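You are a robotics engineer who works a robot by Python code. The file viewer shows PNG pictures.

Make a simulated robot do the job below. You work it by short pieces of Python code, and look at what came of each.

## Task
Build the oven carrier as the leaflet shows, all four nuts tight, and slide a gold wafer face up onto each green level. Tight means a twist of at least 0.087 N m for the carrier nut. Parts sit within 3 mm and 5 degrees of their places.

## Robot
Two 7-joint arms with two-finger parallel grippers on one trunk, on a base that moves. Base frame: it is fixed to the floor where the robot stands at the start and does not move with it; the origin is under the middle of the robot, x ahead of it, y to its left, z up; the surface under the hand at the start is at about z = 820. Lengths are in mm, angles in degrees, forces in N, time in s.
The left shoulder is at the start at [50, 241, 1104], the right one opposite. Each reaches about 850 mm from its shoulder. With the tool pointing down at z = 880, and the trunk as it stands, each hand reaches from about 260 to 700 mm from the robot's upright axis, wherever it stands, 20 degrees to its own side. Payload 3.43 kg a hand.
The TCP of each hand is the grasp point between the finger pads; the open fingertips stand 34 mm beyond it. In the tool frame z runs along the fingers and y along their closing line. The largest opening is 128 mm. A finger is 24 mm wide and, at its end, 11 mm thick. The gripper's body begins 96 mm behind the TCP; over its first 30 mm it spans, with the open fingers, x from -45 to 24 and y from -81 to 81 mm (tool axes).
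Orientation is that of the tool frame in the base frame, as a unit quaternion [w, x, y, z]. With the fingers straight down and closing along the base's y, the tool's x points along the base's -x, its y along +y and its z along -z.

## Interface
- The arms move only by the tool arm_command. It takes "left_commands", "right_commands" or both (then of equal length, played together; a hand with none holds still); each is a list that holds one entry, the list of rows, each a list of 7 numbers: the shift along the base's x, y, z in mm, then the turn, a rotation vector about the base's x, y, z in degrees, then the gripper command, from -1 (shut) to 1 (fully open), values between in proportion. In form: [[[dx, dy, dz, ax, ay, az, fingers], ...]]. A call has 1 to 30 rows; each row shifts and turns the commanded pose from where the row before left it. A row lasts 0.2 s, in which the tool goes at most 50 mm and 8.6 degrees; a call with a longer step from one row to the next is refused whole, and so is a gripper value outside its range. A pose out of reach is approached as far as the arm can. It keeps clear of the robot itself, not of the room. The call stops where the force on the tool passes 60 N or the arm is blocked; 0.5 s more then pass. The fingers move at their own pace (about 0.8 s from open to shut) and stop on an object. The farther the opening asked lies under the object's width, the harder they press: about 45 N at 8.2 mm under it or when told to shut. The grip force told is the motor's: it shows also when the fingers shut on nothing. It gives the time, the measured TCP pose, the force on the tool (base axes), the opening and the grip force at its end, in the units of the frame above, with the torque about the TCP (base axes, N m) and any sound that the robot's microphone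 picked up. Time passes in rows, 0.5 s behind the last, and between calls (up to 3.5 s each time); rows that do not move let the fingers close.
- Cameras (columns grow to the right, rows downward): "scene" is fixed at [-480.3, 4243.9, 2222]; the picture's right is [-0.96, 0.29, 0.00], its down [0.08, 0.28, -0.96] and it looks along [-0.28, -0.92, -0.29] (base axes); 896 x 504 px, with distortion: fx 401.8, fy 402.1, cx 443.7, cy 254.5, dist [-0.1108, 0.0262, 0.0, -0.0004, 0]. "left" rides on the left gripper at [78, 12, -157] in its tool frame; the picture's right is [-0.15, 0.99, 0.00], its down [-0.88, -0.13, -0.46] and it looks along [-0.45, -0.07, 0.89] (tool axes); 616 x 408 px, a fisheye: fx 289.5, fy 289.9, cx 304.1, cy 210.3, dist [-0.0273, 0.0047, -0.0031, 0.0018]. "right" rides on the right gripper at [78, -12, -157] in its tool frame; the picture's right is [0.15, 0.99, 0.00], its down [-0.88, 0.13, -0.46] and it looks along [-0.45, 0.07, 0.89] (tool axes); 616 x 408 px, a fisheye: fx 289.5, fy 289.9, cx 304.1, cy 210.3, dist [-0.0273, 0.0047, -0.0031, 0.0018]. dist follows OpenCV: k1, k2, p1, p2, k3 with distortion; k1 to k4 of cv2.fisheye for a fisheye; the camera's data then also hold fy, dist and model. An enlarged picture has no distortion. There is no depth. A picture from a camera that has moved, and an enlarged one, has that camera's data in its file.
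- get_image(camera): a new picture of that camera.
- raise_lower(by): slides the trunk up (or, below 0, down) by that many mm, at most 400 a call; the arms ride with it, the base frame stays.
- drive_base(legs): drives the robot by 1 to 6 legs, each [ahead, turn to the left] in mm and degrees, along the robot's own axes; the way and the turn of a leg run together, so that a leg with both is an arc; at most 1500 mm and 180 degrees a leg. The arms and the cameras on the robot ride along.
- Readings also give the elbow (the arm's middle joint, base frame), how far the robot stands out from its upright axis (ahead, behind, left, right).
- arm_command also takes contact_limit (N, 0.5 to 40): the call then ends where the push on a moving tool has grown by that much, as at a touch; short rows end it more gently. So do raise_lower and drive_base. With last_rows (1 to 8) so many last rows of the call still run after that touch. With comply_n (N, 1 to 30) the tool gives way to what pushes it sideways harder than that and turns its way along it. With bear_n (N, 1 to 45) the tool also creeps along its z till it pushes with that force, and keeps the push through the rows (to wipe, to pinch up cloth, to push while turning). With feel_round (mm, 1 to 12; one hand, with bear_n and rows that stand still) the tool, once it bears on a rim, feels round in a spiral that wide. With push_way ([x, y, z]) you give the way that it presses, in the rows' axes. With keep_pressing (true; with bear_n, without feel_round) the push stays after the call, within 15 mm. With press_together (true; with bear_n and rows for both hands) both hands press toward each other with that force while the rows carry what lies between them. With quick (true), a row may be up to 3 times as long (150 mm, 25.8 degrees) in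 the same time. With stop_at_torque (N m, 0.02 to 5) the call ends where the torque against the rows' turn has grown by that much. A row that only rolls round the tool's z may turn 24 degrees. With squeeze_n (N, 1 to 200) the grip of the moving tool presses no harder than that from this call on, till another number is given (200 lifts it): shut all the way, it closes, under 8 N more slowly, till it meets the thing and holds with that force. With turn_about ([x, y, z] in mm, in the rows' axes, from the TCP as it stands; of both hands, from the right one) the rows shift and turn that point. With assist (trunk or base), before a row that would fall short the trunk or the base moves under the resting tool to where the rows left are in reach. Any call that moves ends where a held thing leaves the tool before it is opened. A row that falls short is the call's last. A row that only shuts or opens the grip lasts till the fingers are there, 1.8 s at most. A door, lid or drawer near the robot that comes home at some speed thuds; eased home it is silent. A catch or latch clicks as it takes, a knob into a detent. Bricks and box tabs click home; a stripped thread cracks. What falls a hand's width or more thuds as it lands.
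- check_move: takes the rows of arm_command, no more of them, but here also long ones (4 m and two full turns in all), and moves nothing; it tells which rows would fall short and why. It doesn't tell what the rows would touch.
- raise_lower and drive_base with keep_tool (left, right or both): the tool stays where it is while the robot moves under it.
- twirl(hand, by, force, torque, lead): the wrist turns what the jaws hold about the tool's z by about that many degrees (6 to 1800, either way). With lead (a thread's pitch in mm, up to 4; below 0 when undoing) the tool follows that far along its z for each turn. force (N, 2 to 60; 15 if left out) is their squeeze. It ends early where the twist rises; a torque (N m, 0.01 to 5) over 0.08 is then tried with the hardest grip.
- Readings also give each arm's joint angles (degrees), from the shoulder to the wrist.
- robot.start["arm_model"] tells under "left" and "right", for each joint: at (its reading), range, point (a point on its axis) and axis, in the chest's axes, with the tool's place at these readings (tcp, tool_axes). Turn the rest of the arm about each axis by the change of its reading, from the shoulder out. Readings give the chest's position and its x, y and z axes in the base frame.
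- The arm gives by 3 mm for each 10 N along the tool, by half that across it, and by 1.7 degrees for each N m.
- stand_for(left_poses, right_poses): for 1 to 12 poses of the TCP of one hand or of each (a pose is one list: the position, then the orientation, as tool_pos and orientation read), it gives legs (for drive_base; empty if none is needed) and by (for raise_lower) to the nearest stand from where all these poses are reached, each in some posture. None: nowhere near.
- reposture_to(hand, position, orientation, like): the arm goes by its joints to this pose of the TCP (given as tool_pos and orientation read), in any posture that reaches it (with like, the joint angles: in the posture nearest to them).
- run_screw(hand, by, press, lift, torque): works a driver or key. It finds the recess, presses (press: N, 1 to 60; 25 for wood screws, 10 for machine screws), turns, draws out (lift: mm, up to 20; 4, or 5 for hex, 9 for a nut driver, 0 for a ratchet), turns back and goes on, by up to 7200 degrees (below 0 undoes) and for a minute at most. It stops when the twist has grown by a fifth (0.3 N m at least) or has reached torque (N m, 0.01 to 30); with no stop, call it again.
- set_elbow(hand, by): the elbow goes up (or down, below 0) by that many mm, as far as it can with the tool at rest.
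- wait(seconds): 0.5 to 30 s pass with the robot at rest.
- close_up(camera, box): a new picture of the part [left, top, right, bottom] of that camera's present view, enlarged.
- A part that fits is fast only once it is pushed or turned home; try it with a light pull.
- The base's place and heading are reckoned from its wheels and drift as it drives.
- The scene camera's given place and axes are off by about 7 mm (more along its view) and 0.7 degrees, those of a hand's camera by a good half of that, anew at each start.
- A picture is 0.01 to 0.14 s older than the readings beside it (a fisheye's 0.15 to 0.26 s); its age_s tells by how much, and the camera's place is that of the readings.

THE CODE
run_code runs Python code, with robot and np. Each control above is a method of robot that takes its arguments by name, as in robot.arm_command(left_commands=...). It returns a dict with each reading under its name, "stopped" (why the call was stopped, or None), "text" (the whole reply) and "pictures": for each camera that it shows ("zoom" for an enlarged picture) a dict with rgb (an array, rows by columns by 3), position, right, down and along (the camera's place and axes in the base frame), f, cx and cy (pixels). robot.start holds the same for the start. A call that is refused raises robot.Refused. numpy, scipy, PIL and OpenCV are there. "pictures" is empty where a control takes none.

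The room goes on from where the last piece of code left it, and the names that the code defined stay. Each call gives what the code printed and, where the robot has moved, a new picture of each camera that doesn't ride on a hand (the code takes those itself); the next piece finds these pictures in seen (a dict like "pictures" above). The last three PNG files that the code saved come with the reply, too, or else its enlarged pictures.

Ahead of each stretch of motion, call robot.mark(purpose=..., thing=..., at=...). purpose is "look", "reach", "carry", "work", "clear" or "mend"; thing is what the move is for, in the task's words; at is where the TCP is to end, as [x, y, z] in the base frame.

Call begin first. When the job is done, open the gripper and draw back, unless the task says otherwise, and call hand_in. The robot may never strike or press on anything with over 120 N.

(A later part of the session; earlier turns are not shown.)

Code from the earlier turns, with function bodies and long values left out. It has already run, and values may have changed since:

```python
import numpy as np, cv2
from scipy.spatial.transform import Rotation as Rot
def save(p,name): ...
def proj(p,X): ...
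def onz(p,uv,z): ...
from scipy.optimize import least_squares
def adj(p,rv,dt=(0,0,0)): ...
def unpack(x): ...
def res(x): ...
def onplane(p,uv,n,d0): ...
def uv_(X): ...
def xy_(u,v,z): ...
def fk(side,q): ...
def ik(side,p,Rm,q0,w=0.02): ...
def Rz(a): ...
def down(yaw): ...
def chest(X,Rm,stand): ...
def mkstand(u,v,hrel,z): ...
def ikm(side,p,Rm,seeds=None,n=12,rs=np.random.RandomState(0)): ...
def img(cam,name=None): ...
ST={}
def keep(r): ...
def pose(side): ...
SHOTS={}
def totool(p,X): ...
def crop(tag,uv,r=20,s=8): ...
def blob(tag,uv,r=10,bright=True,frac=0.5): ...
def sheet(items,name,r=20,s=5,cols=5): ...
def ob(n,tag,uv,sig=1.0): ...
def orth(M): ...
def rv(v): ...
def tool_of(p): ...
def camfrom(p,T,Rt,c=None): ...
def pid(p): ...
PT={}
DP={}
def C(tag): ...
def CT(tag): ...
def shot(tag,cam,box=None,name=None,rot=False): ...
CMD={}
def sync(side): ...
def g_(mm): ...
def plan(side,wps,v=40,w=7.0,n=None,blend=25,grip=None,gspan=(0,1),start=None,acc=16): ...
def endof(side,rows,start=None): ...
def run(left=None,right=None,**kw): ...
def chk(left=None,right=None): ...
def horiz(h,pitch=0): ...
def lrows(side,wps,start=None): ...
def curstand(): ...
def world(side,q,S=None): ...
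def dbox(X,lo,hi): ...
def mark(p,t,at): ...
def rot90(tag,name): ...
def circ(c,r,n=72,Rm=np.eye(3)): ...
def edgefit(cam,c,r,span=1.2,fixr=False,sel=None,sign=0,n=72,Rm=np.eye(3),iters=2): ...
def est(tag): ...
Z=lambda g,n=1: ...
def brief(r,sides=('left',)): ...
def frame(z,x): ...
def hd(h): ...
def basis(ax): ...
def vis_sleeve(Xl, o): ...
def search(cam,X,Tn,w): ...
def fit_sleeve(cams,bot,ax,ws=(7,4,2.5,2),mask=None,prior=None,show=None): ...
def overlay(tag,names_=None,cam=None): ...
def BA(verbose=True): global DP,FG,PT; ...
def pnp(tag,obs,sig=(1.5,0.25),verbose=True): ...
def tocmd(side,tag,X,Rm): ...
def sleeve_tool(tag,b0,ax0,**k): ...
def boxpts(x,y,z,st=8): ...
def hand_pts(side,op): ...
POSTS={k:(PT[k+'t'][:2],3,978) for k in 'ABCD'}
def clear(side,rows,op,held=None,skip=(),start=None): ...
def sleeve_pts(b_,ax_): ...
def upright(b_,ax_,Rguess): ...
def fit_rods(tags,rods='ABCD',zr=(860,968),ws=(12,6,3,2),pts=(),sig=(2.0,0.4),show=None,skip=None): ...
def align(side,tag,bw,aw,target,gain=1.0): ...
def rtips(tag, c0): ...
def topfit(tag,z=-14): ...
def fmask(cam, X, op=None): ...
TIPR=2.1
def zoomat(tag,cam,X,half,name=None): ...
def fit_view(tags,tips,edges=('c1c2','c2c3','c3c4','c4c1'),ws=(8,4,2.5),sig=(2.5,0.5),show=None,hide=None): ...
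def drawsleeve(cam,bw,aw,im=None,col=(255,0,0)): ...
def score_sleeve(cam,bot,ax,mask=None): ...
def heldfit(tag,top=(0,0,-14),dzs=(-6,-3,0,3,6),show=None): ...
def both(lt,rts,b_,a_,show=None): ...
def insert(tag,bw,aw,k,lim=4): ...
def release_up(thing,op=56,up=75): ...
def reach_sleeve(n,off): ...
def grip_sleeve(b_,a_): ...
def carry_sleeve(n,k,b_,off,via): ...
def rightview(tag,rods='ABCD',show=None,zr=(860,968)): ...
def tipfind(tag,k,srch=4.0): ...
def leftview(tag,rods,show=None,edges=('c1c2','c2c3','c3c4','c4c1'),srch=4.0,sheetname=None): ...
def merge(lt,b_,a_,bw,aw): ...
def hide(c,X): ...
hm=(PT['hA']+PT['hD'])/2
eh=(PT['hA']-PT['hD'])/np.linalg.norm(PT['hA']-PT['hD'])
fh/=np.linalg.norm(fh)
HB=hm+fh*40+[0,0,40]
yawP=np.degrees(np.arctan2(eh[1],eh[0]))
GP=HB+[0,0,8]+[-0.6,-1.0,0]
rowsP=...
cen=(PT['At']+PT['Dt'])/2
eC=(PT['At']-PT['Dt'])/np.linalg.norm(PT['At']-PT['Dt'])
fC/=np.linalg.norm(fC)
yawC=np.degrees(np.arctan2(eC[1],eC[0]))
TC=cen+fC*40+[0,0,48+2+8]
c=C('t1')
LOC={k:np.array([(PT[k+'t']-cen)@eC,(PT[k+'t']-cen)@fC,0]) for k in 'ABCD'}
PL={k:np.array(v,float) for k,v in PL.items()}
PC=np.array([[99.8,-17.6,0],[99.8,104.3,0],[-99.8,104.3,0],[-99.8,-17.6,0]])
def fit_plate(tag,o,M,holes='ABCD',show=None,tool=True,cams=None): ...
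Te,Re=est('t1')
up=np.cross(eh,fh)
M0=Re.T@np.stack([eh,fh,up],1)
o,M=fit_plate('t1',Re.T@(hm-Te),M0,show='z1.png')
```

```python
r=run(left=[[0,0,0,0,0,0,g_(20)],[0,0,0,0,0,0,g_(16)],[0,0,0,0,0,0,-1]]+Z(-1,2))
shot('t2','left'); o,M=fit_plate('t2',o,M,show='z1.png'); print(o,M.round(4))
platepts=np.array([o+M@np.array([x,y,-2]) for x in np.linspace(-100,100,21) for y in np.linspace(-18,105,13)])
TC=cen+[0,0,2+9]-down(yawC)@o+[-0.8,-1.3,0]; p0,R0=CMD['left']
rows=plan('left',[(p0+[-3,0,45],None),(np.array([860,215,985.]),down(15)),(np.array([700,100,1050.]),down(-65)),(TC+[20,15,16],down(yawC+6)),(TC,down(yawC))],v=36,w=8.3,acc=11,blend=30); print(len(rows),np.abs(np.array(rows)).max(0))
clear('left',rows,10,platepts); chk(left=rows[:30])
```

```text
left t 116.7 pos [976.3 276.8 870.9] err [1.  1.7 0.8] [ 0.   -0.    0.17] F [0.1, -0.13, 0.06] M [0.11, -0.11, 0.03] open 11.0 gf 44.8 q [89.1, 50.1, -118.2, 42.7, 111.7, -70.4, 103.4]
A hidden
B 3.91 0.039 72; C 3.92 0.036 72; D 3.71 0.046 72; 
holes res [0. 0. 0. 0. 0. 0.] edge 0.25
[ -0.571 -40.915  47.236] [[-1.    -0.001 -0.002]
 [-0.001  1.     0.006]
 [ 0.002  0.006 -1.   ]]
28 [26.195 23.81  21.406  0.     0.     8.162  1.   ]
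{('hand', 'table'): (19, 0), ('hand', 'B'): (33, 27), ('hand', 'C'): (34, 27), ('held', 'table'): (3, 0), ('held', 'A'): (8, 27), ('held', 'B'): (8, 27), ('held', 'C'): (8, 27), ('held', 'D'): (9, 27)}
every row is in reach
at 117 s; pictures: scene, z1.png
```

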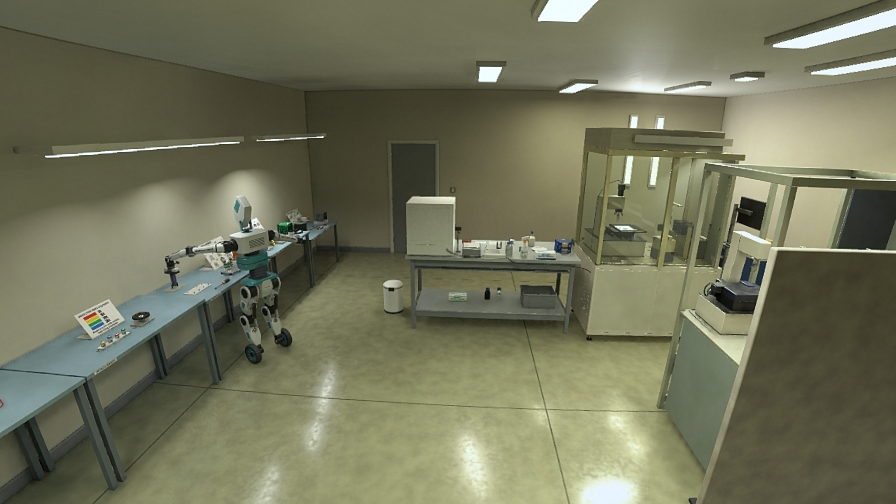

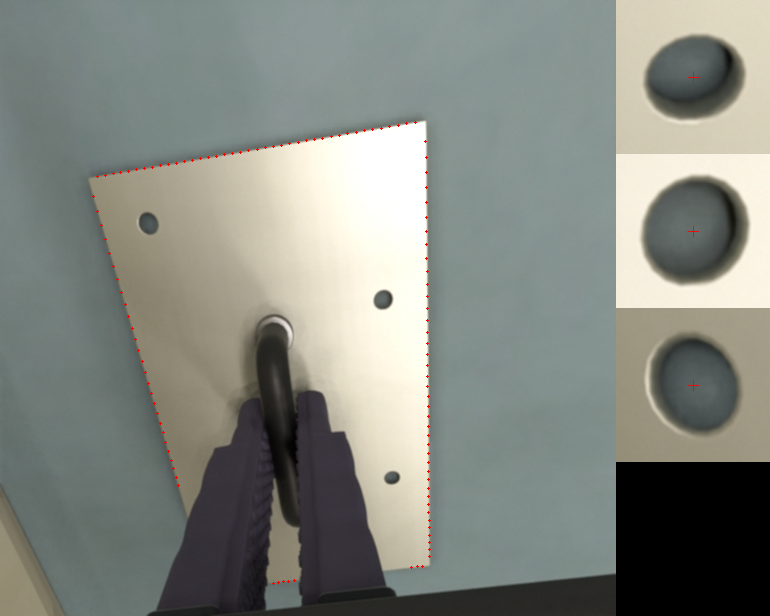

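```python
mark('carry','top plate',TC-[0,0,17])
r=run(left=rows+Z(-1,2)); img('left')
shot('t3','left',None,'l.png'); o,M=fit_plate('t3',o,M,show='z1.png'); print(o,M.round(4))
rightview('t3r',rods='',show='z2.png') if False else None
shot('t3r','right',[255,175,375,295],'z2.png')
```

```text
left t 122.8 pos [ 515.   -64.4 1035. ] err [ 0.7  1.2 -0.8] [ 0.   -0.    0.04] F [-0.13, -0.29, -2.04] M [-0.01, -0.01, 0.0] open 11.0 gf 44.8 q [105.9, 6.5, -99.8, 82.5, 106.8, -84.4, -3.2]
A hidden
B 3.9 0.047 72; C 3.79 0.049 72; D 3.8 0.039 72; 
holes res [ 0.2 -0.1 -3.6  0.3  0.1 -0.1] edge 0.24
[ -0.561 -41.011  47.547] [[-1.     0.    -0.001]
 [ 0.     1.     0.002]
 [ 0.001  0.002 -1.   ]]
at 123 s; pictures: scene, l.png, z1.png, z2.png
```

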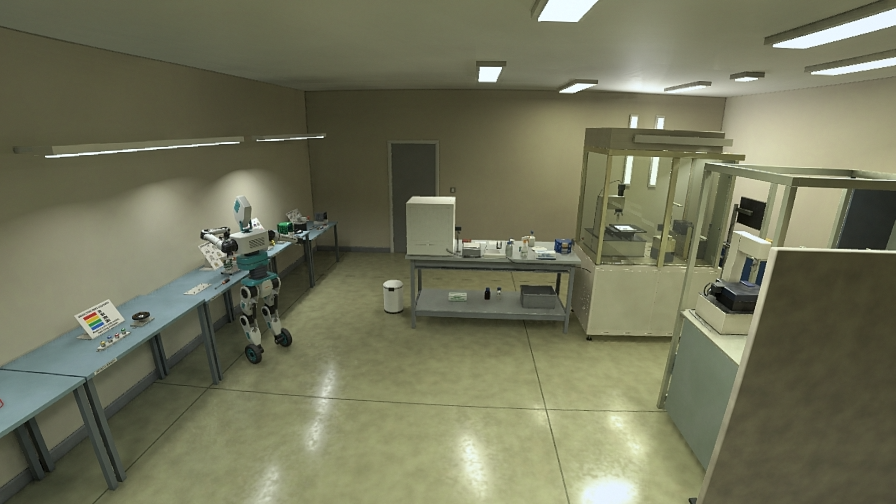

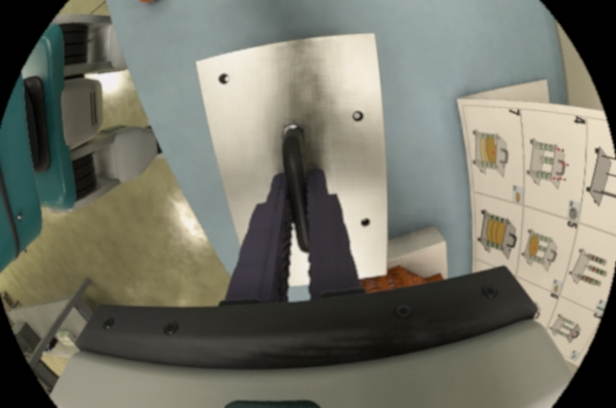

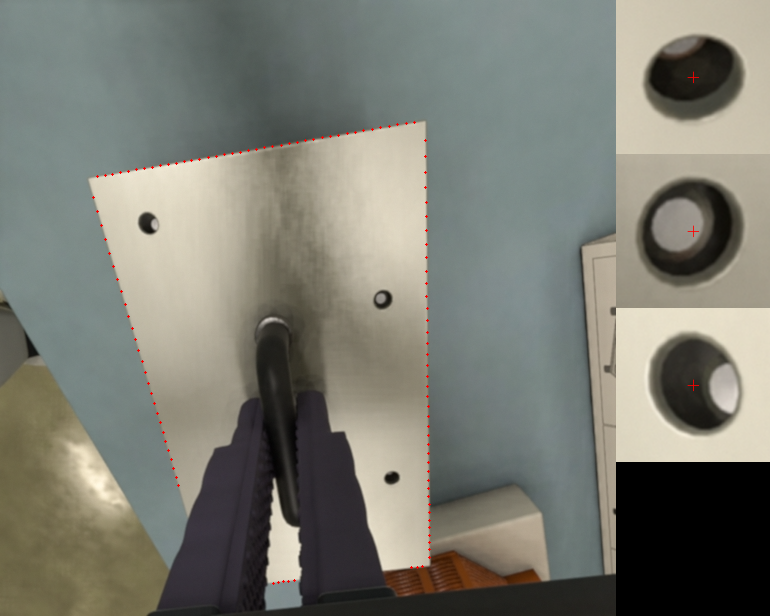

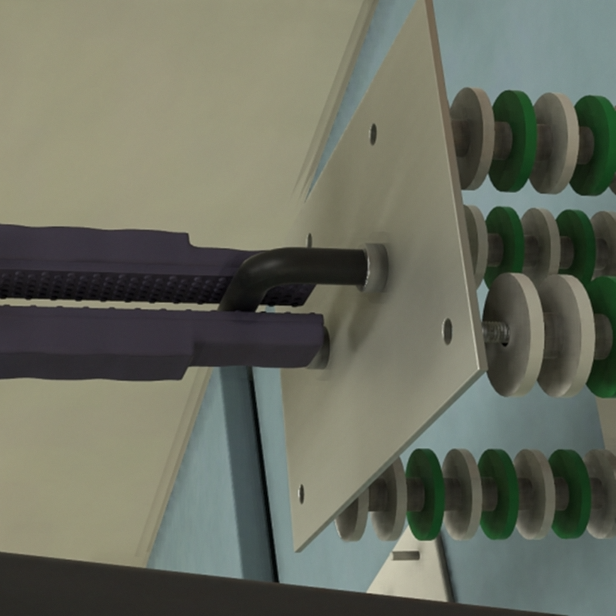

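```python
def rest_right(tag):
    p=SHOTS[tag]; Tr,Rr=est('b1r'); T,Rt=tool_of(p); DP[pid(p)]=np.r_[Tr-T,np.degrees(Rot.from_matrix(Rr@Rt.T).as_rotvec())]
rest_right('t3r')
def plate_pose(tag,rtag,o,M,tipsel,show=None,show2=None):
    p=SHOTS[tag]; T,Rt=tool_of(p); d=DP.get(pid(p),np.zeros(6))
    robs=[]
    for k in 'ABD':
        X=T+d[:3]+rv(d[3:])@Rt@(o+M@PL[k]); u=proj(C(rtag),X); uv=blob(rtag,blob(rtag,snap(rtag,u),14,False,0.6),14,False,0.6); robs.append((k,uv))
    lobs=[]
    for k in 'BCD':
        t_=tag+':h'+k; c=C(t_); g=c['rgb'].astype(float).mean(2); ct=CT(t_)
        m=np.zeros(g.shape,np.uint8); cv2.fillPoly(m,[np.round(proj(ct,circ(o+M@PL[k],3.45,40,M))).astype(np.int32)],1)
        m2=np.zeros(g.shape,np.uint8); cv2.fillPoly(m2,[np.round(proj(ct,circ(o+M@(PL[k]+[0,0,-2]),3.45,40,M))).astype(np.int32)],1); m=(m&m2)>0
        best=(-1e9,None)
        yy,xx=np.nonzero(m); W=np.array([onz(c,(x,y),PT[k+'t'][2]) for x,y in zip(xx[::2],yy[::2])])[:,:2]; gv=g[yy[::2],xx[::2]]
        lo,hi=np.percentile(gv,20),np.percentile(gv,98); tv=np.clip((gv-lo)/(hi-lo),0,1); tv=np.clip((tv-0.45)/0.35,0,1)
        def f(x): return 1/(1+np.exp(np.clip((np.linalg.norm(W-x,axis=1)-TIPR)/0.08,-30,30)))-tv
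        cands=[PT[k+'t'][:2]+[a_,b_] for a_ in np.arange(-3,3.1,.25) for b_ in np.arange(-3,3.1,.25)]; x0=min(cands,key=lambda x:(f(x)**2).sum())
        s=least_squares(f,x0); lobs.append((k,t_,proj(c,np.r_[s.x,PT[k+'t'][2]]))); print(k,'tip seen at',(s.x-PT[k+'t'][:2]).round(2),np.sqrt(np.mean(s.fun**2)).round(2),end='; ')
    def f(x):
        Tx,Rx=T+x[:3],rv(x[3:])@Rt
        return np.concatenate([(proj(C(rtag),Tx+Rx@(o+M@PL[k]))-uv)/0.7 for k,uv in robs]+[(proj(camfrom(SHOTS[t_],Tx,Rx),PT[k+'t'])-uv)/tipsel[k] for k,t_,uv in lobs]+[x[:3]/2.5,x[3:]/0.5])
    s=least_squares(f,d,loss='soft_l1'); DP[pid(p)]=s.x; Te,Re=est(tag); print('\n',s.x.round(2),s.fun.round(1))
    for k in 'ABCD': print(k,(Te+Re@(o+M@PL[k])-PT[k+'t']).round(2),end=' ')
    print()
    if show: sheet([(rtag,uv) for k,uv in robs]+[(t_,uv) for k,t_,uv in lobs],show,r=36,s=3,cols=6)
    return Te+Re@o,Re@M
def snap(tag,u,r=8):
    g=cv2.GaussianBlur(SHOTS[tag]['rgb'].astype(np.float32).mean(2),(0,0),1.5); x,y=int(u[0]),int(u[1]); w=g[y-r:y+r+1,x-r:x+r+1]; j,i=np.unravel_index(w.argmin(),w.shape); return (x-r+i,y-r+j)
ow,Mw=plate_pose('t3','t3r',o,M,dict(B=3,C=1,D=1.5),show='z1.png')
```

```text
B tip seen at [-0.96 -0.66] 0.03; C tip seen at [-0.48 -0.68] 0.11; D tip seen at [-0.03 -0.46] 0.04; 
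 [ 0.5   0.07 -0.42  0.23 -0.06  0.25] [-0.1 -0.4  0.1  2.7 -0.1  2.7  0.2  0.1 -0.3 -0.2 -0.9 -0.   0.2  0.  -0.2  0.5 -0.1  0.5]
A [0.34 0.38 8.97] B [0.24 0.95 8.96] C [-0.18  1.17  9.11] D [-0.36  0.82  9.35]
at 123 s; pictures: z1.png
```

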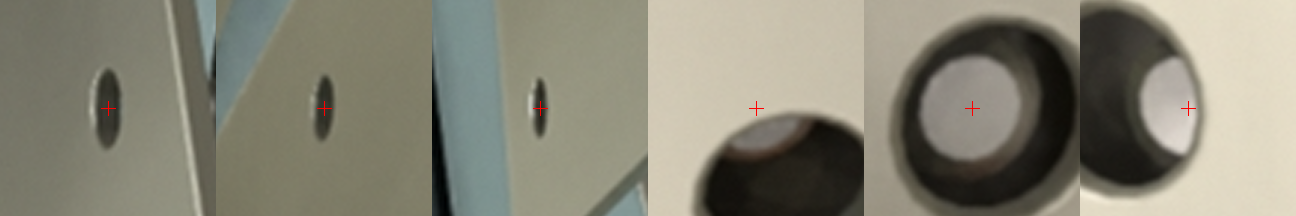

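```python
rows=[[0,-0.75,-3.0,0,0,-0.22,-1],[0,0,-2,0,0,0,-1],[0,0,-2,0,0,0,-1],[0,0,-2,0,0,0,-1],[0,0,-2.5,0,0,0,-1],[0,0,-2.5,0,0,0,-1],[0,0,-1.5,0,0,0,-1],[0,0,-1.0,0,0,0,-1]]+Z(-1,2)
r=run(left=rows,contact_limit=5); img('left')
shot('t4r','right',[285,175,385,285],'z2.png'); shot('t4','left',[170,10,450,290],'z1.png')
```

```text
left t 125.0 pos [ 514.5  -63.9 1019.4] err [0.2 2.5 0.1] [ 0.   -0.    0.31] F [0.29, -0.04, 2.04] M [0.0, -0.04, 0.01] open 11.0 gf 45.1 q [104.5, 6.3, -100.5, 82.7, 105.5, -83.2, -2.8]
at 125 s; pictures: scene, z2.png, z1.png
```

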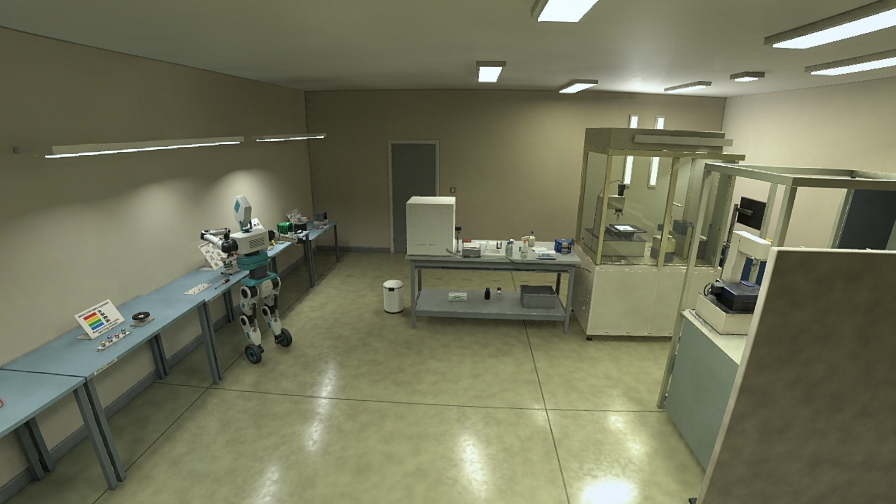

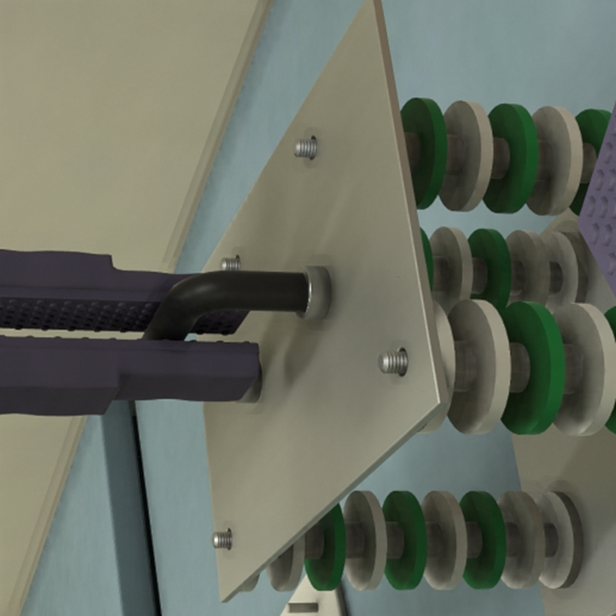

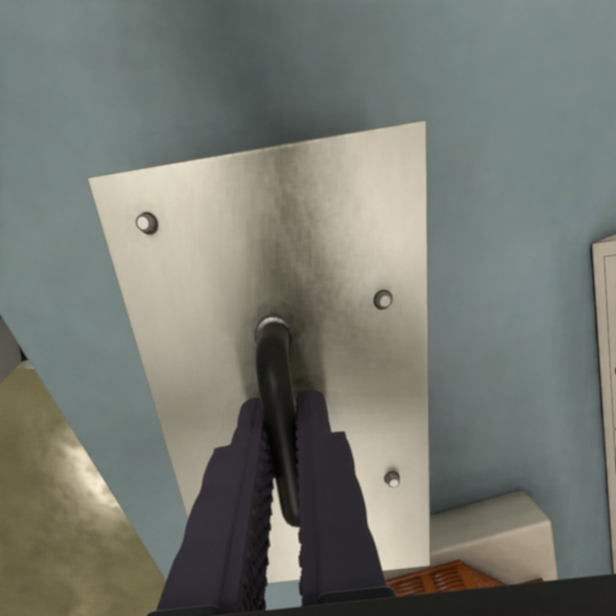

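```python
def hexpts(c,ang,af=10.0,n=7,Rm=np.eye(3)):
    X=[];T=[]
    for i in range(6):
        t_=np.radians(ang+60*i); nn=np.array([np.cos(t_),np.sin(t_),0]); tt=np.array([-nn[1],nn[0],0])
        for s_ in np.linspace(-2.1,2.1,n): X.append(nn*af/2+tt*s_); T.append(tt)
    return np.array(c)+np.array(X)@Rm.T,np.array(T)@Rm.T
def hexfind(cam,c0,srch=4,Rm=np.eye(3),angs=np.arange(0,60,2.0),af=9.6):
    s=10; R_=int((srch+8)*s); g=np.arange(-R_,R_+1)/s; XX,YY=np.meshgrid(g,g,indexing='ij'); uv=proj(cam,np.array(c0)+np.stack([XX,YY,0*XX],-1)@Rm.T).astype(np.float32)
    im=cv2.GaussianBlur(cv2.remap(cam['rgb'].astype(np.float32).mean(2),uv[...,0],uv[...,1],cv2.INTER_LINEAR,borderMode=cv2.BORDER_REPLICATE),(0,0),1.2)
    gx,gy=np.gradient(im); best=(-1,)
    for an in angs:
        acc=np.zeros_like(im)
        for i in range(6):
            t_=np.radians(an+60*i); nn=np.array([np.cos(t_),np.sin(t_)]); e=np.minimum(np.abs(gx*nn[0]+gy*nn[1]),12)
            for s_ in np.linspace(-2.2,2.2,7):
                q=nn*af/2+s_*np.array([-nn[1],nn[0]]); acc+=np.roll(e,(-int(round(q[0]*s)),-int(round(q[1]*s))),(0,1))
        acc[np.hypot(XX,YY)>srch]=0; i,j=np.unravel_index(acc.argmax(),acc.shape)
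        if acc[i,j]>best[0]: best=(acc[i,j],an,g[i],g[j])
    c=np.array(c0)+Rm@np.array([best[2],best[3],0]); v=cv2.remap(cam['rgb'],uv[...,0],uv[...,1],cv2.INTER_LINEAR)
    for q in hexpts([best[2],best[3],0],best[1],af)[0]: cv2.circle(v,(int(round((q[1]+R_/s)*s)),int(round((q[0]+R_/s)*s))),1,(255,0,0),-1)
    return c,best[1],best[0]/42,v
vs=[]
for t_,n in (('n0:n2','n1'),('n0:n2','n2'),('n0:n3','n3'),('n0:n4','n4'),('tray_l2a','n1'),('tray_l2a','n2')):
    c,an,sc,v=hexfind(C(t_),PT[n]); print(t_,n,(c-PT[n]).round(2),an,round(sc,1)); vs.append(v)
save(np.hstack(vs),'z1.png')
```

```text
n0:n2 n1 [-0.4  1.   0. ] 10.0 10.3
n0:n2 n2 [-0.7  1.1  0. ] 10.0 10.3
n0:n3 n3 [-0.1  1.5  0. ] 10.0 11.7
n0:n4 n4 [0.  1.5 0. ] 10.0 11.2
tray_l2a n1 [-0.2  0.1  0. ] 10.0 11.1
tray_l2a n2 [-0.1 -0.1  0. ] 10.0 11.6
at 125 s; pictures: z1.png
```

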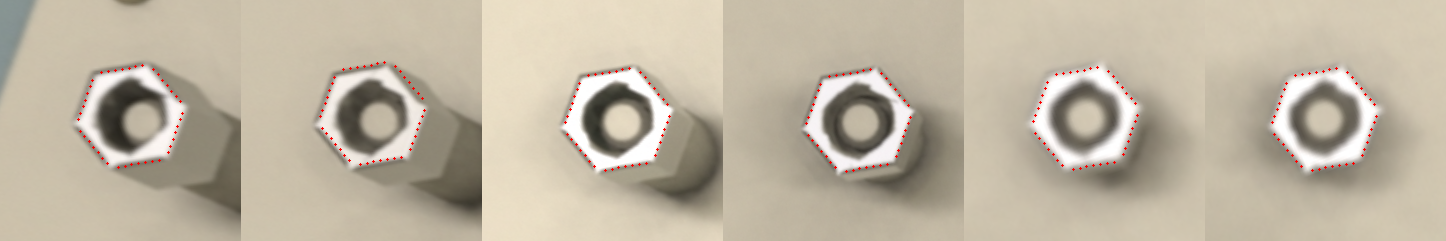

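```python
YN=39.6; NOFF=np.array([-0.6,-0.8,0]); NTOP=839.2
r=release_up('top plate',op=26,up=50)
def reach_nut(n,via_yaw=None):
    G=np.r_[PT[n][:2],NTOP-5+34]+NOFF; p0,R0=CMD['left']; y0=cur_yaw()
    mark('reach','nut '+n[1],G)
    m1=p0+(G-p0)*0.42; m1[2]=max(p0[2]-5,1045)
    rows=plan('left',[(m1,down(y0+(YN-y0)*0.45)),(G+[0,0,55],down(YN)),(G,down(YN))],v=42,w=8.3,acc=12,blend=30,grip=g_(24),gspan=(0.1,0.4))
    clear('left',rows,26); c_=robot.check_move(left_commands=[rows]); print(c_['text'],len(rows)); assert c_['text'].startswith('every')
    r=run(left=rows+Z(g_(24),2)); img('left'); return r
def cur_yaw():
    x=CMD['left'][1][:,0]; y=np.degrees(np.arctan2(-x[1],-x[0])); j7=ST['left_joint angles'][6]
    return y+360*np.round(((j7-115)-y)/360)
print(cur_yaw())
r=reach_nut('n1')
shot('k1','left',None,'l.png'); shot('k1z','left',[258,135,348,225],'z1.png')
```

```text
left t 127.5 pos [ 515.1  -64.8 1069.8] err [0.8 1.6 0.5] [ 0.   -0.    0.26] F [0.0, -0.8, 0.4] M [0.01, 0.01, 0.03] open 26.1 gf 0.1 q [108.1, 6.3, -96.5, 80.8, 108.5, -88.6, -3.8]
-122.00495709864198
{('hand', 'table'): (14, 24)}
every row is in reach 25
left t 133.0 pos [668.6 295.6 867.1] err [ 0.4  2.1 -1.1] [ 0.07  0.15 -0.08] F [0.03, 0.17, -0.15] M [0.01, -0.02, 0.03] open 24.8 gf 0.1 q [106.3, 80.2, -131.1, 130.0, 75.6, -69.2, 135.8]
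at 133 s; pictures: scene, l.png, z1.png
```

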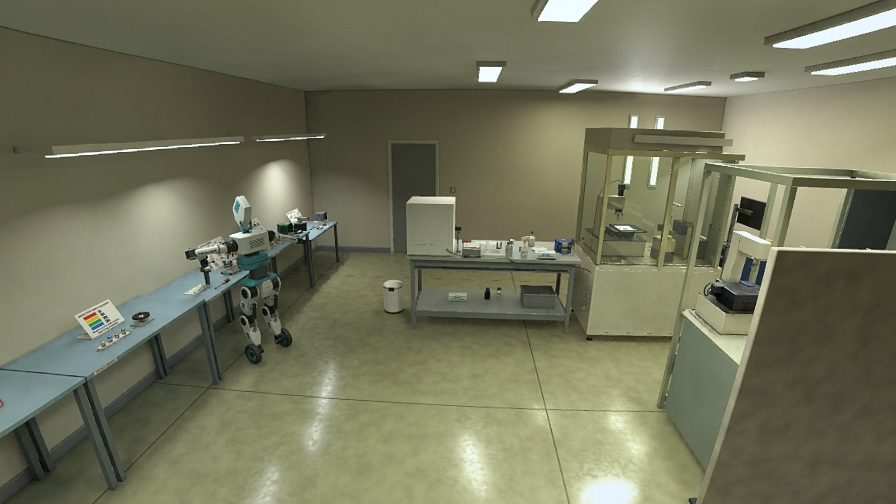

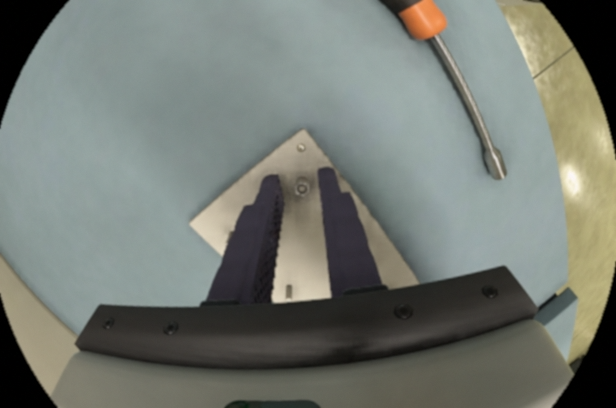

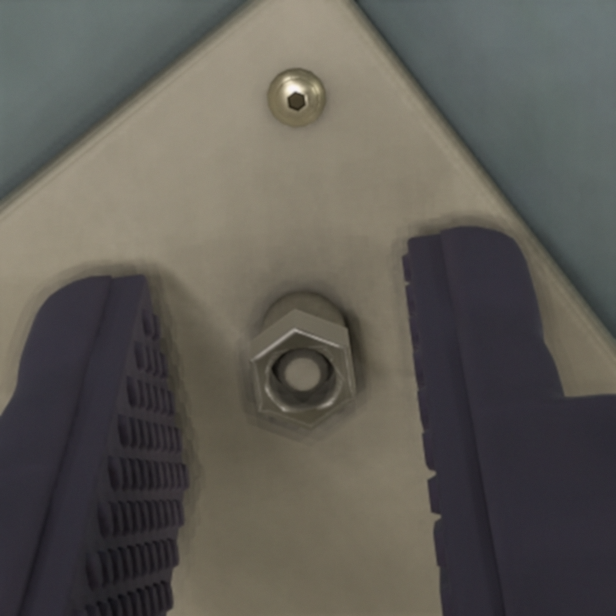

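```python
def hexfit(cam,c,an,Rm=np.eye(3),af=9.7,sel=None,ws=(6,3)):
    c=np.array(c,float)
    for w in ws:
        Xl,Tl=hexpts([0,0,0],0,1.0*10,9); side=np.repeat(np.arange(6),9)
        def P(x): 
            Xl,Tl=hexpts([0,0,0],an+x[2],af+x[3],9); return c+(Xl+[x[0],x[1],0])@Rm.T,Tl@Rm.T
        X,Tn=P(np.zeros(4)); q,nn,ok,gm=search(cam,X,Tn,w)
        if sel is not None: ok&=sel(X)
        s=least_squares(lambda x:(((proj(cam,P(x)[0])-q)*nn).sum(1))[ok],np.zeros(4),loss='cauchy'); c=c+Rm@np.array([s.x[0],s.x[1],0]); an+=s.x[2]; af+=s.x[3]
    return c,an,af,np.median(np.abs(s.fun))
ct=CT('k1z'); RT=np.diag([1.,-1,-1])
c,an,sc,v=hexfind(ct,[0,0,28.7],Rm=RT); print(c,an,sc); save(cv2.resize(v,None,fx=3,fy=3,interpolation=cv2.INTER_CUBIC),'z1.png')
print(hexfit(ct,c,an,RT))
print('pin',edgefit(ct,c+[0,0,1],1.7,1.0))
shot('k1w','left',[180,110,400,330]); save(overlay('k1w',['t1','t4','n1']),'z2.png')
for t_,n in (('n0:n4','n4'),('n0:n3','n3'),('tray_l2a','n2')):
    c2,an2,sc,v=hexfind(C(t_),PT[n],angs=[10]); print(hexfit(C(t_),c2,an2))
```

```text
[ 0.3  1.4 28.7] 32.0 5.440768
(array([ 0.301,  1.358, 28.7  ]), np.float64(29.663235803315523), np.float64(9.519150814058653), np.float64(0.240250142145923))
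pin (array([ 0.535,  0.964, 29.7  ]), np.float64(1.7805045022475785), 0.0037408591052854323, 72)
k1w n1 [340.1 225.8]; k1w t1 [344.1  69.7]; k1w t4 [ 45.7 312.4]; 
(array([741.203, 492.059, 839.173]), np.float64(9.759124601426782), np.float64(9.350987617946211), np.float64(0.23583850226362238))
(array([716.987, 426.437, 839.171]), np.float64(9.757432025321307), np.float64(9.37808943181674), np.float64(0.2663955601594077))
(array([692.82 , 359.827, 839.155]), np.float64(9.816563415857045), np.float64(9.322006036993528), np.float64(0.10647900387450931))
at 133 s; pictures: z1.png, z2.png
```

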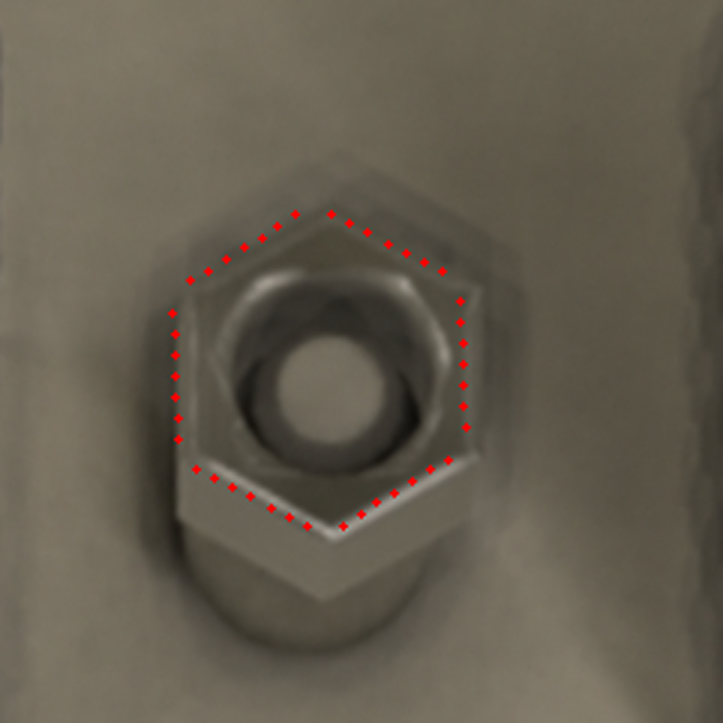

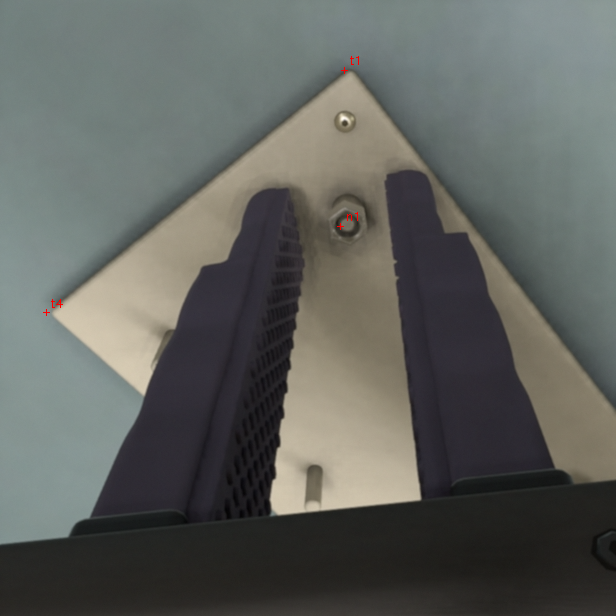

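```python
def grip_nut(cx,cy):
    p0,R0=CMD['left']; d=R0@np.array([cx,cy+0.2,0])
    return run(left=[[*map(float,d),0,0,0,g_(16)],[0,0,0,0,0,0,g_(14)],[0,0,0,0,0,0,-1]]+Z(-1,2),squeeze_n=30)
r=grip_nut(0.4,0.95); img('left')
shot('k2z','left',[258,135,348,225],'z1.png')
print('pin',edgefit(CT('k2z'),[0,0,30],1.75,1.0))
```

```text
left t 134.7 pos [668.2 295.9 866.9] err [ 1.   1.7 -1.3] [-0.11 -0.04 -0.08] F [0.34, -0.27, 0.04] M [0.0, -0.02, 0.03] open 9.1 gf 27.4 q [106.2, 80.4, -131.1, 130.2, 75.2, -69.1, 135.9]
pin (array([ 0.307, -0.648, 30.   ]), np.float64(2.332663766256899), 0.12622844607094663, 72)
at 135 s; pictures: scene, z1.png
```

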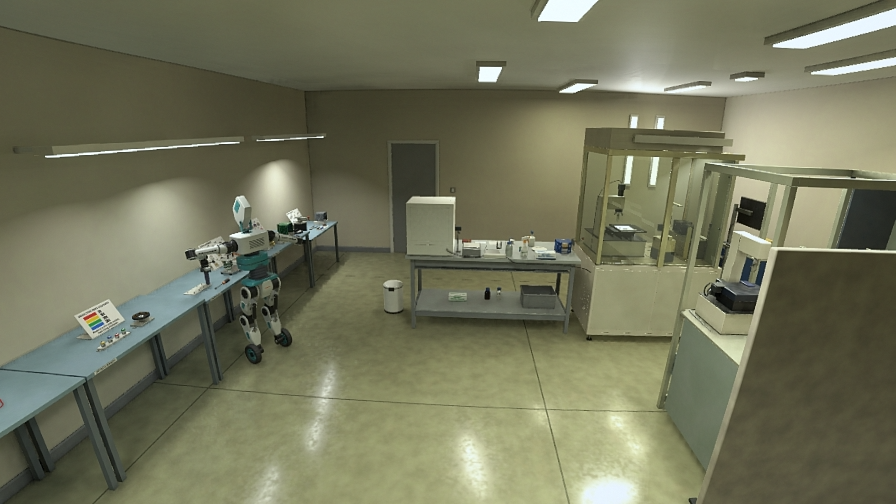

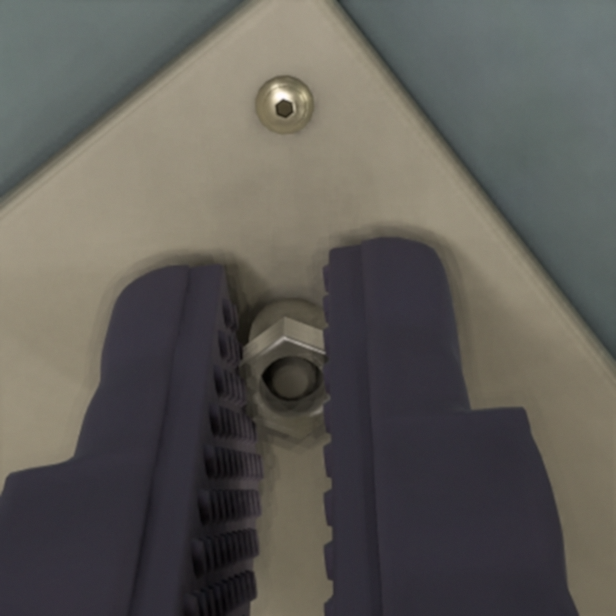

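```python
HANDLE=[cen[:2]+fC[:2]*40+eC[:2]*s_ for s_ in np.linspace(-35,35,8)]
for i,h_ in enumerate(HANDLE): POSTS['h%d'%i]=(h_,6,1017)
def carry_nut(n,k,via,yaw,off=(-0.8,-1.5,0)):
    p0,R0=CMD['left']; T=PT[k+'t']+[0,0,20+34]+np.array(off); mark('carry','nut '+n[1],T-[0,0,21])
    rows=[[0,0,d_,0,0,0,-1] for d_ in (3,8)]; st=endof('left',rows)
    rows+=plan('left',[(st[0]+[-5,-10,50],None)]+[(np.array(v_,float),down(yaw)) for v_ in via]+[(T,down(yaw))],v=42,acc=14,blend=35,start=st)
    clear('left',rows,10); c_=robot.check_move(left_commands=[rows]); print(c_['text'],len(rows)); assert c_['text'].startswith('every')
    r=run(left=rows+Z(-1,2)); img('left'); return r
r=carry_nut('n1','D',[(560,90,1042)],35)
shot('k3','left',None,'l.png'); shot('k3z','left',[258,125,348,215],'z1.png'); shot('k3r','right',[275,235,345,305],'z2.png'); rest_right('k3r')
```

```text
{('hand', 'table'): (16, 0), ('hand', 'D'): (20, 13), ('hand', 'h0'): (34, 13), ('hand', 'h1'): (42, 13)}
every row is in reach 14
left t 138.1 pos [ 521.5   27.  1030.6] err [-1.1  1.8 -1. ] [0.07 0.14 0.28] F [-0.18, -0.3, -0.48] M [0.02, -0.01, -0.01] open 9.1 gf 27.0 q [109.2, 21.3, -101.4, 106.0, 106.3, -81.2, 161.7]
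at 138 s; pictures: scene, l.png, z1.png, z2.png
```

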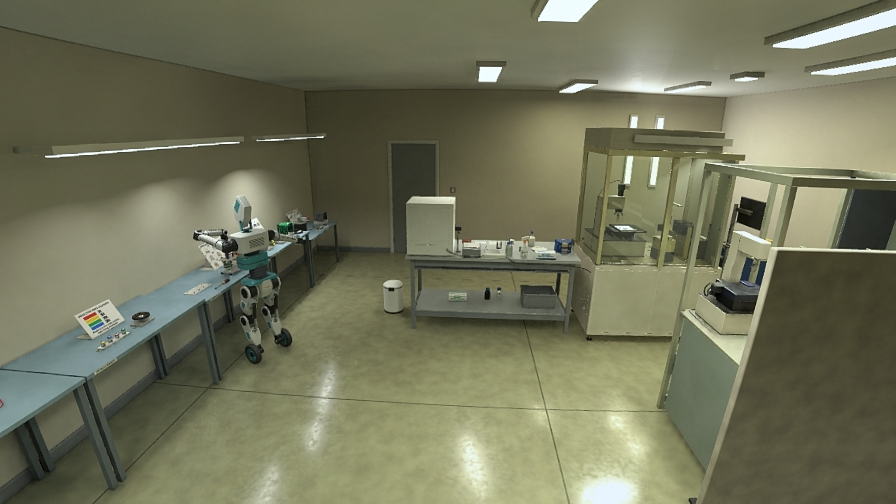

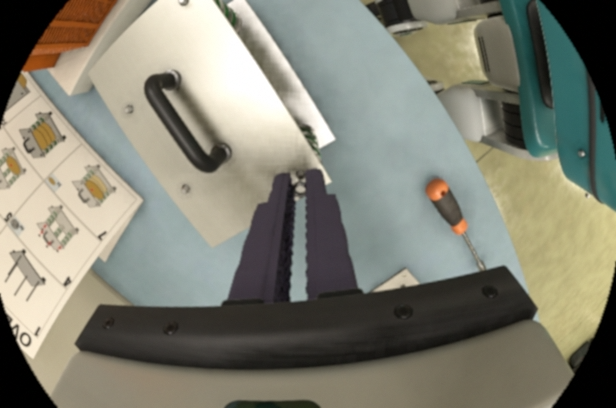

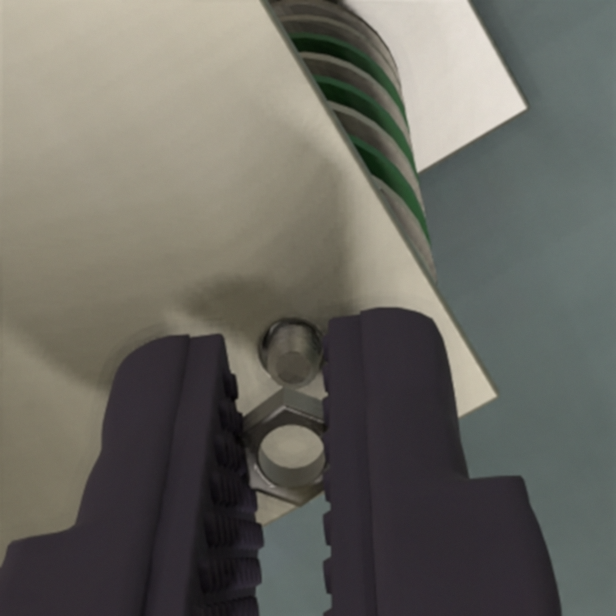

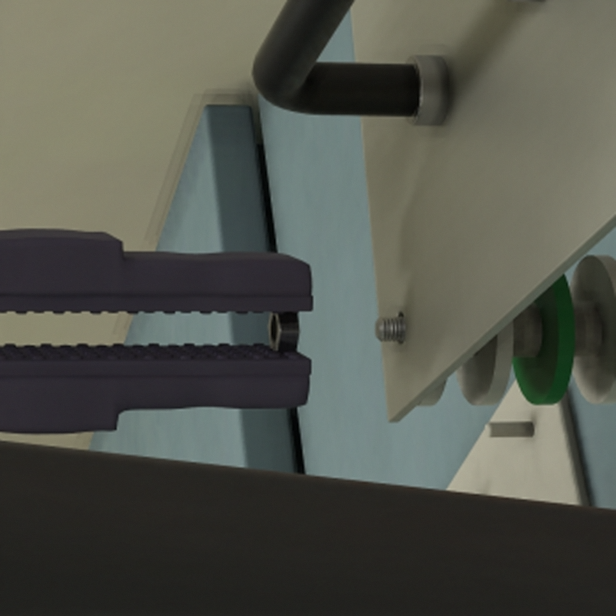

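```python
def tipsview(tag,rods,sheetname=None,srch=3.0):
    tips=[]
    for k in rods:
        u=proj(C(tag),PT[k+'t'])
        if not(4<u[0]<612 and 4<u[1]<300): print(k,'out'); continue
        zoomat(tag+':'+k,'left',PT[k+'t'],45); uv,sc,e=tipfind(tag+':'+k,k,srch); print(k,round(float(sc),1),round(e,2),end='; ')
        if sc>10: tips.append((tag+':'+k,k+'t',uv))
    if sheetname: sheet([(t_,uv) for t_,n,uv in tips],sheetname,r=40,s=3,cols=len(tips))
    return tips
tips=tipsview('k3','ABCD','z1.png')
a1_=crop('k3z',(292,420),100,4); a2_=crop('k3r',(330,330),100,4); save(np.hstack([a1_,a2_]),'z2.png')
```

```text
A out
B 23.7 0.11; C 23.7 0.1; D 21.3 0.1;
at 138 s; pictures: z1.png, z2.png
```

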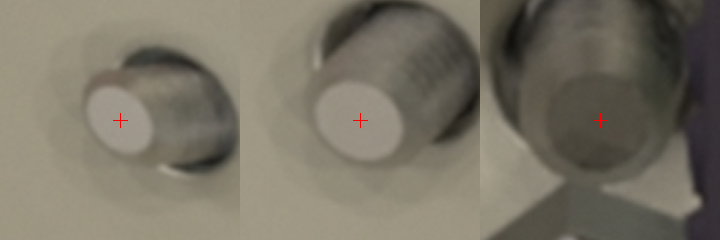

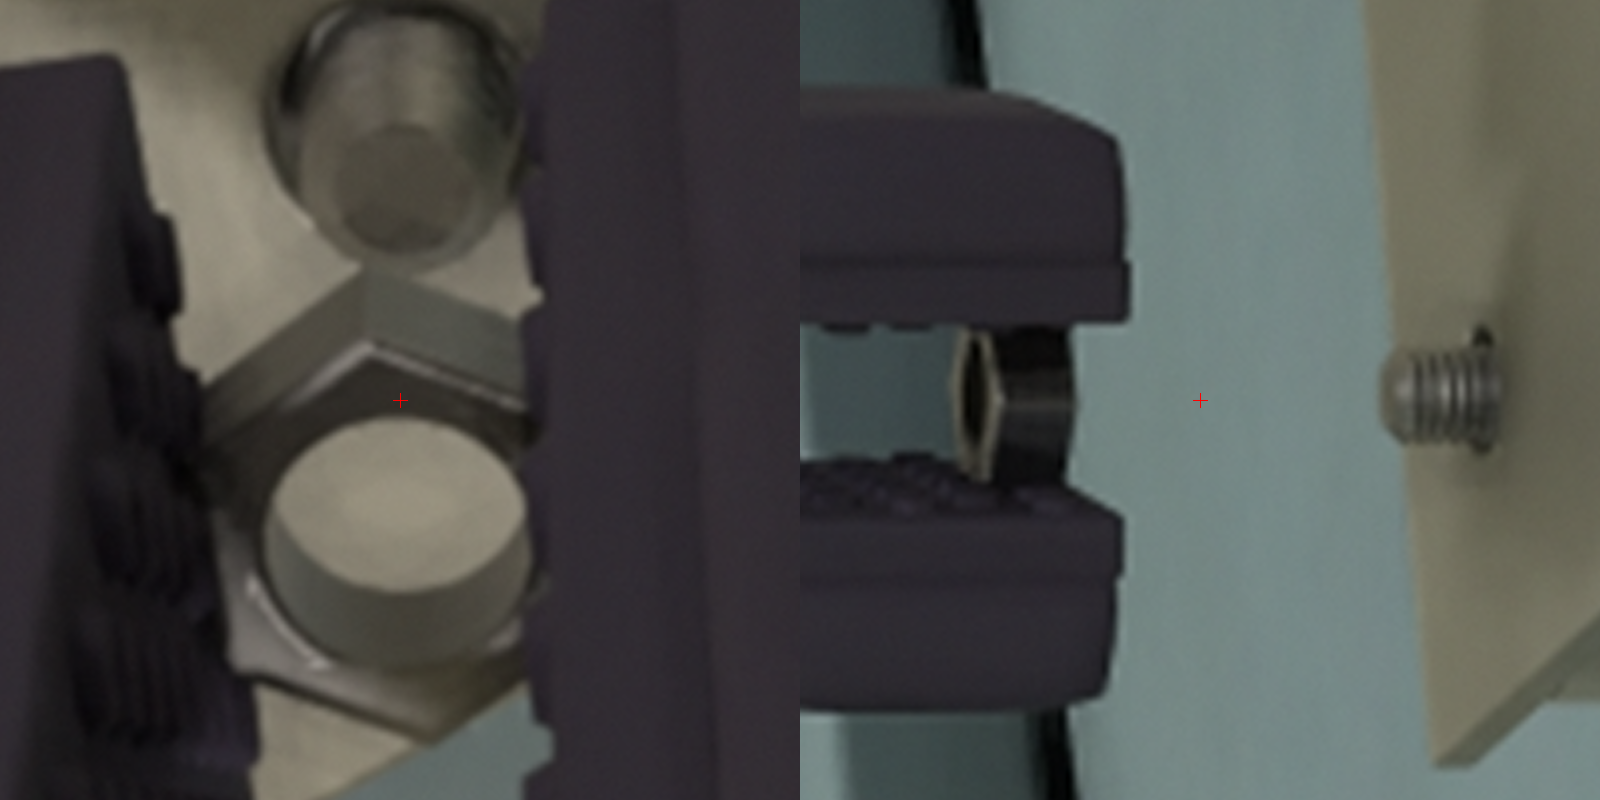

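```python
def nut_solve(tag,tips,lt,luv,rt,ruv,n0=(0,-0.2,27.5),zs=1.5):
    p=SHOTS[tag]; T,Rt=tool_of(p)
    def f(x):
        Tx,Rx=T+x[:3],rv(x[3:6])@Rt; r_=[(proj(camfrom(SHOTS[t_],Tx,Rx),PT[n])-uv)/0.7 for t_,n,uv in tips]+[(proj(CT(lt),x[6:])-luv)/0.7]
        if rt: r_.append((proj(C(rt),Tx+Rx@x[6:])-ruv)/0.7)
        return np.concatenate(r_+[x[:3]/1.5,x[3:6]/0.3,[(x[8]-n0[2])/zs]])
    s=least_squares(f,np.r_[np.zeros(6),n0],loss='soft_l1'); DP[pid(p)]=s.x[:6]; Te,Re=est(tag)
    print('dp',s.x[:6].round(2),'res',s.fun[:-7].round(1),'nut in tool',s.x[6:].round(2),'tool axis',Re[:,2].round(4))
    return s.x[6:],Te+Re@(s.x[6:]+[0,0,5])
print(proj(C('k3r'),PT['Dt']))
nt,nb=nut_solve('k3',tips,'k3z',(291.75,455.5),'k3r',(274,330.5)); print('bottom - tip',nb-PT['Dt'])
```

```text
[380.114 328.602]
dp [ 1.04  0.62 -0.9  -0.02 -0.16 -0.05] res [ 0.  -0.3  0.3  0.2 -0.7  0.1  0.3 -0.1 -0.1 -1. ] nut in tool [ 0.39 -0.05 27.12] tool axis [-0.001  0.    -1.   ]
bottom - tip [-0.312 -0.046 20.711]
at 138 s; pictures: none, as the robot has not moved
```

```python
def set_nut(nb,k,extra=2.0):
    e=nb-PT[k+'t']; h=float(e[2])
    rows=[[float(-e[0]),float(-e[1]),-5,0,0,0,-1],[0,0,-(h-5-3),0,0,0,-1],[0,0,-2,0,0,0,-1],[0,0,-1,0,0,0,-1]]+[[0,0,-0.5,0,0,0,-1]]*int(extra/0.5)+Z(-1,2)
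    return run(left=rows,contact_limit=2)
r=set_nut(nb,'D'); img('left')
shot('k4r','right',[290,240,350,300]); rest_right('k4r'); shot('k4z','left',[258,125,348,215])
u=proj(C('k4r'),PT['Dt']); save(np.hstack([crop('k4z',(292,440),100,4),crop('k4r',u,100,4)]),'z1.png')
```

```text
left t 140.5 pos [ 524.2   27.1 1009.8] err [1.3 1.8 1. ] [-0.07  0.22  0.28] F [0.1, -0.1, 0.6] M [0.02, 0.03, -0.04] open 9.1 gf 27.2 q [107.1, 21.3, -102.9, 106.6, 103.8, -79.3, 162.3]
STOP: stopped in row 8 (left hand): the force on the tool changed by as much as was asked; the commanded pose now lies on the row's line, as far along as the tool got ["stopped in row 8 (left hand): the force on the tool changed by as much as was asked; the commanded pose now lies on the row's line, as far along as the tool got"]
at 140 s; pictures: scene, z1.png
```

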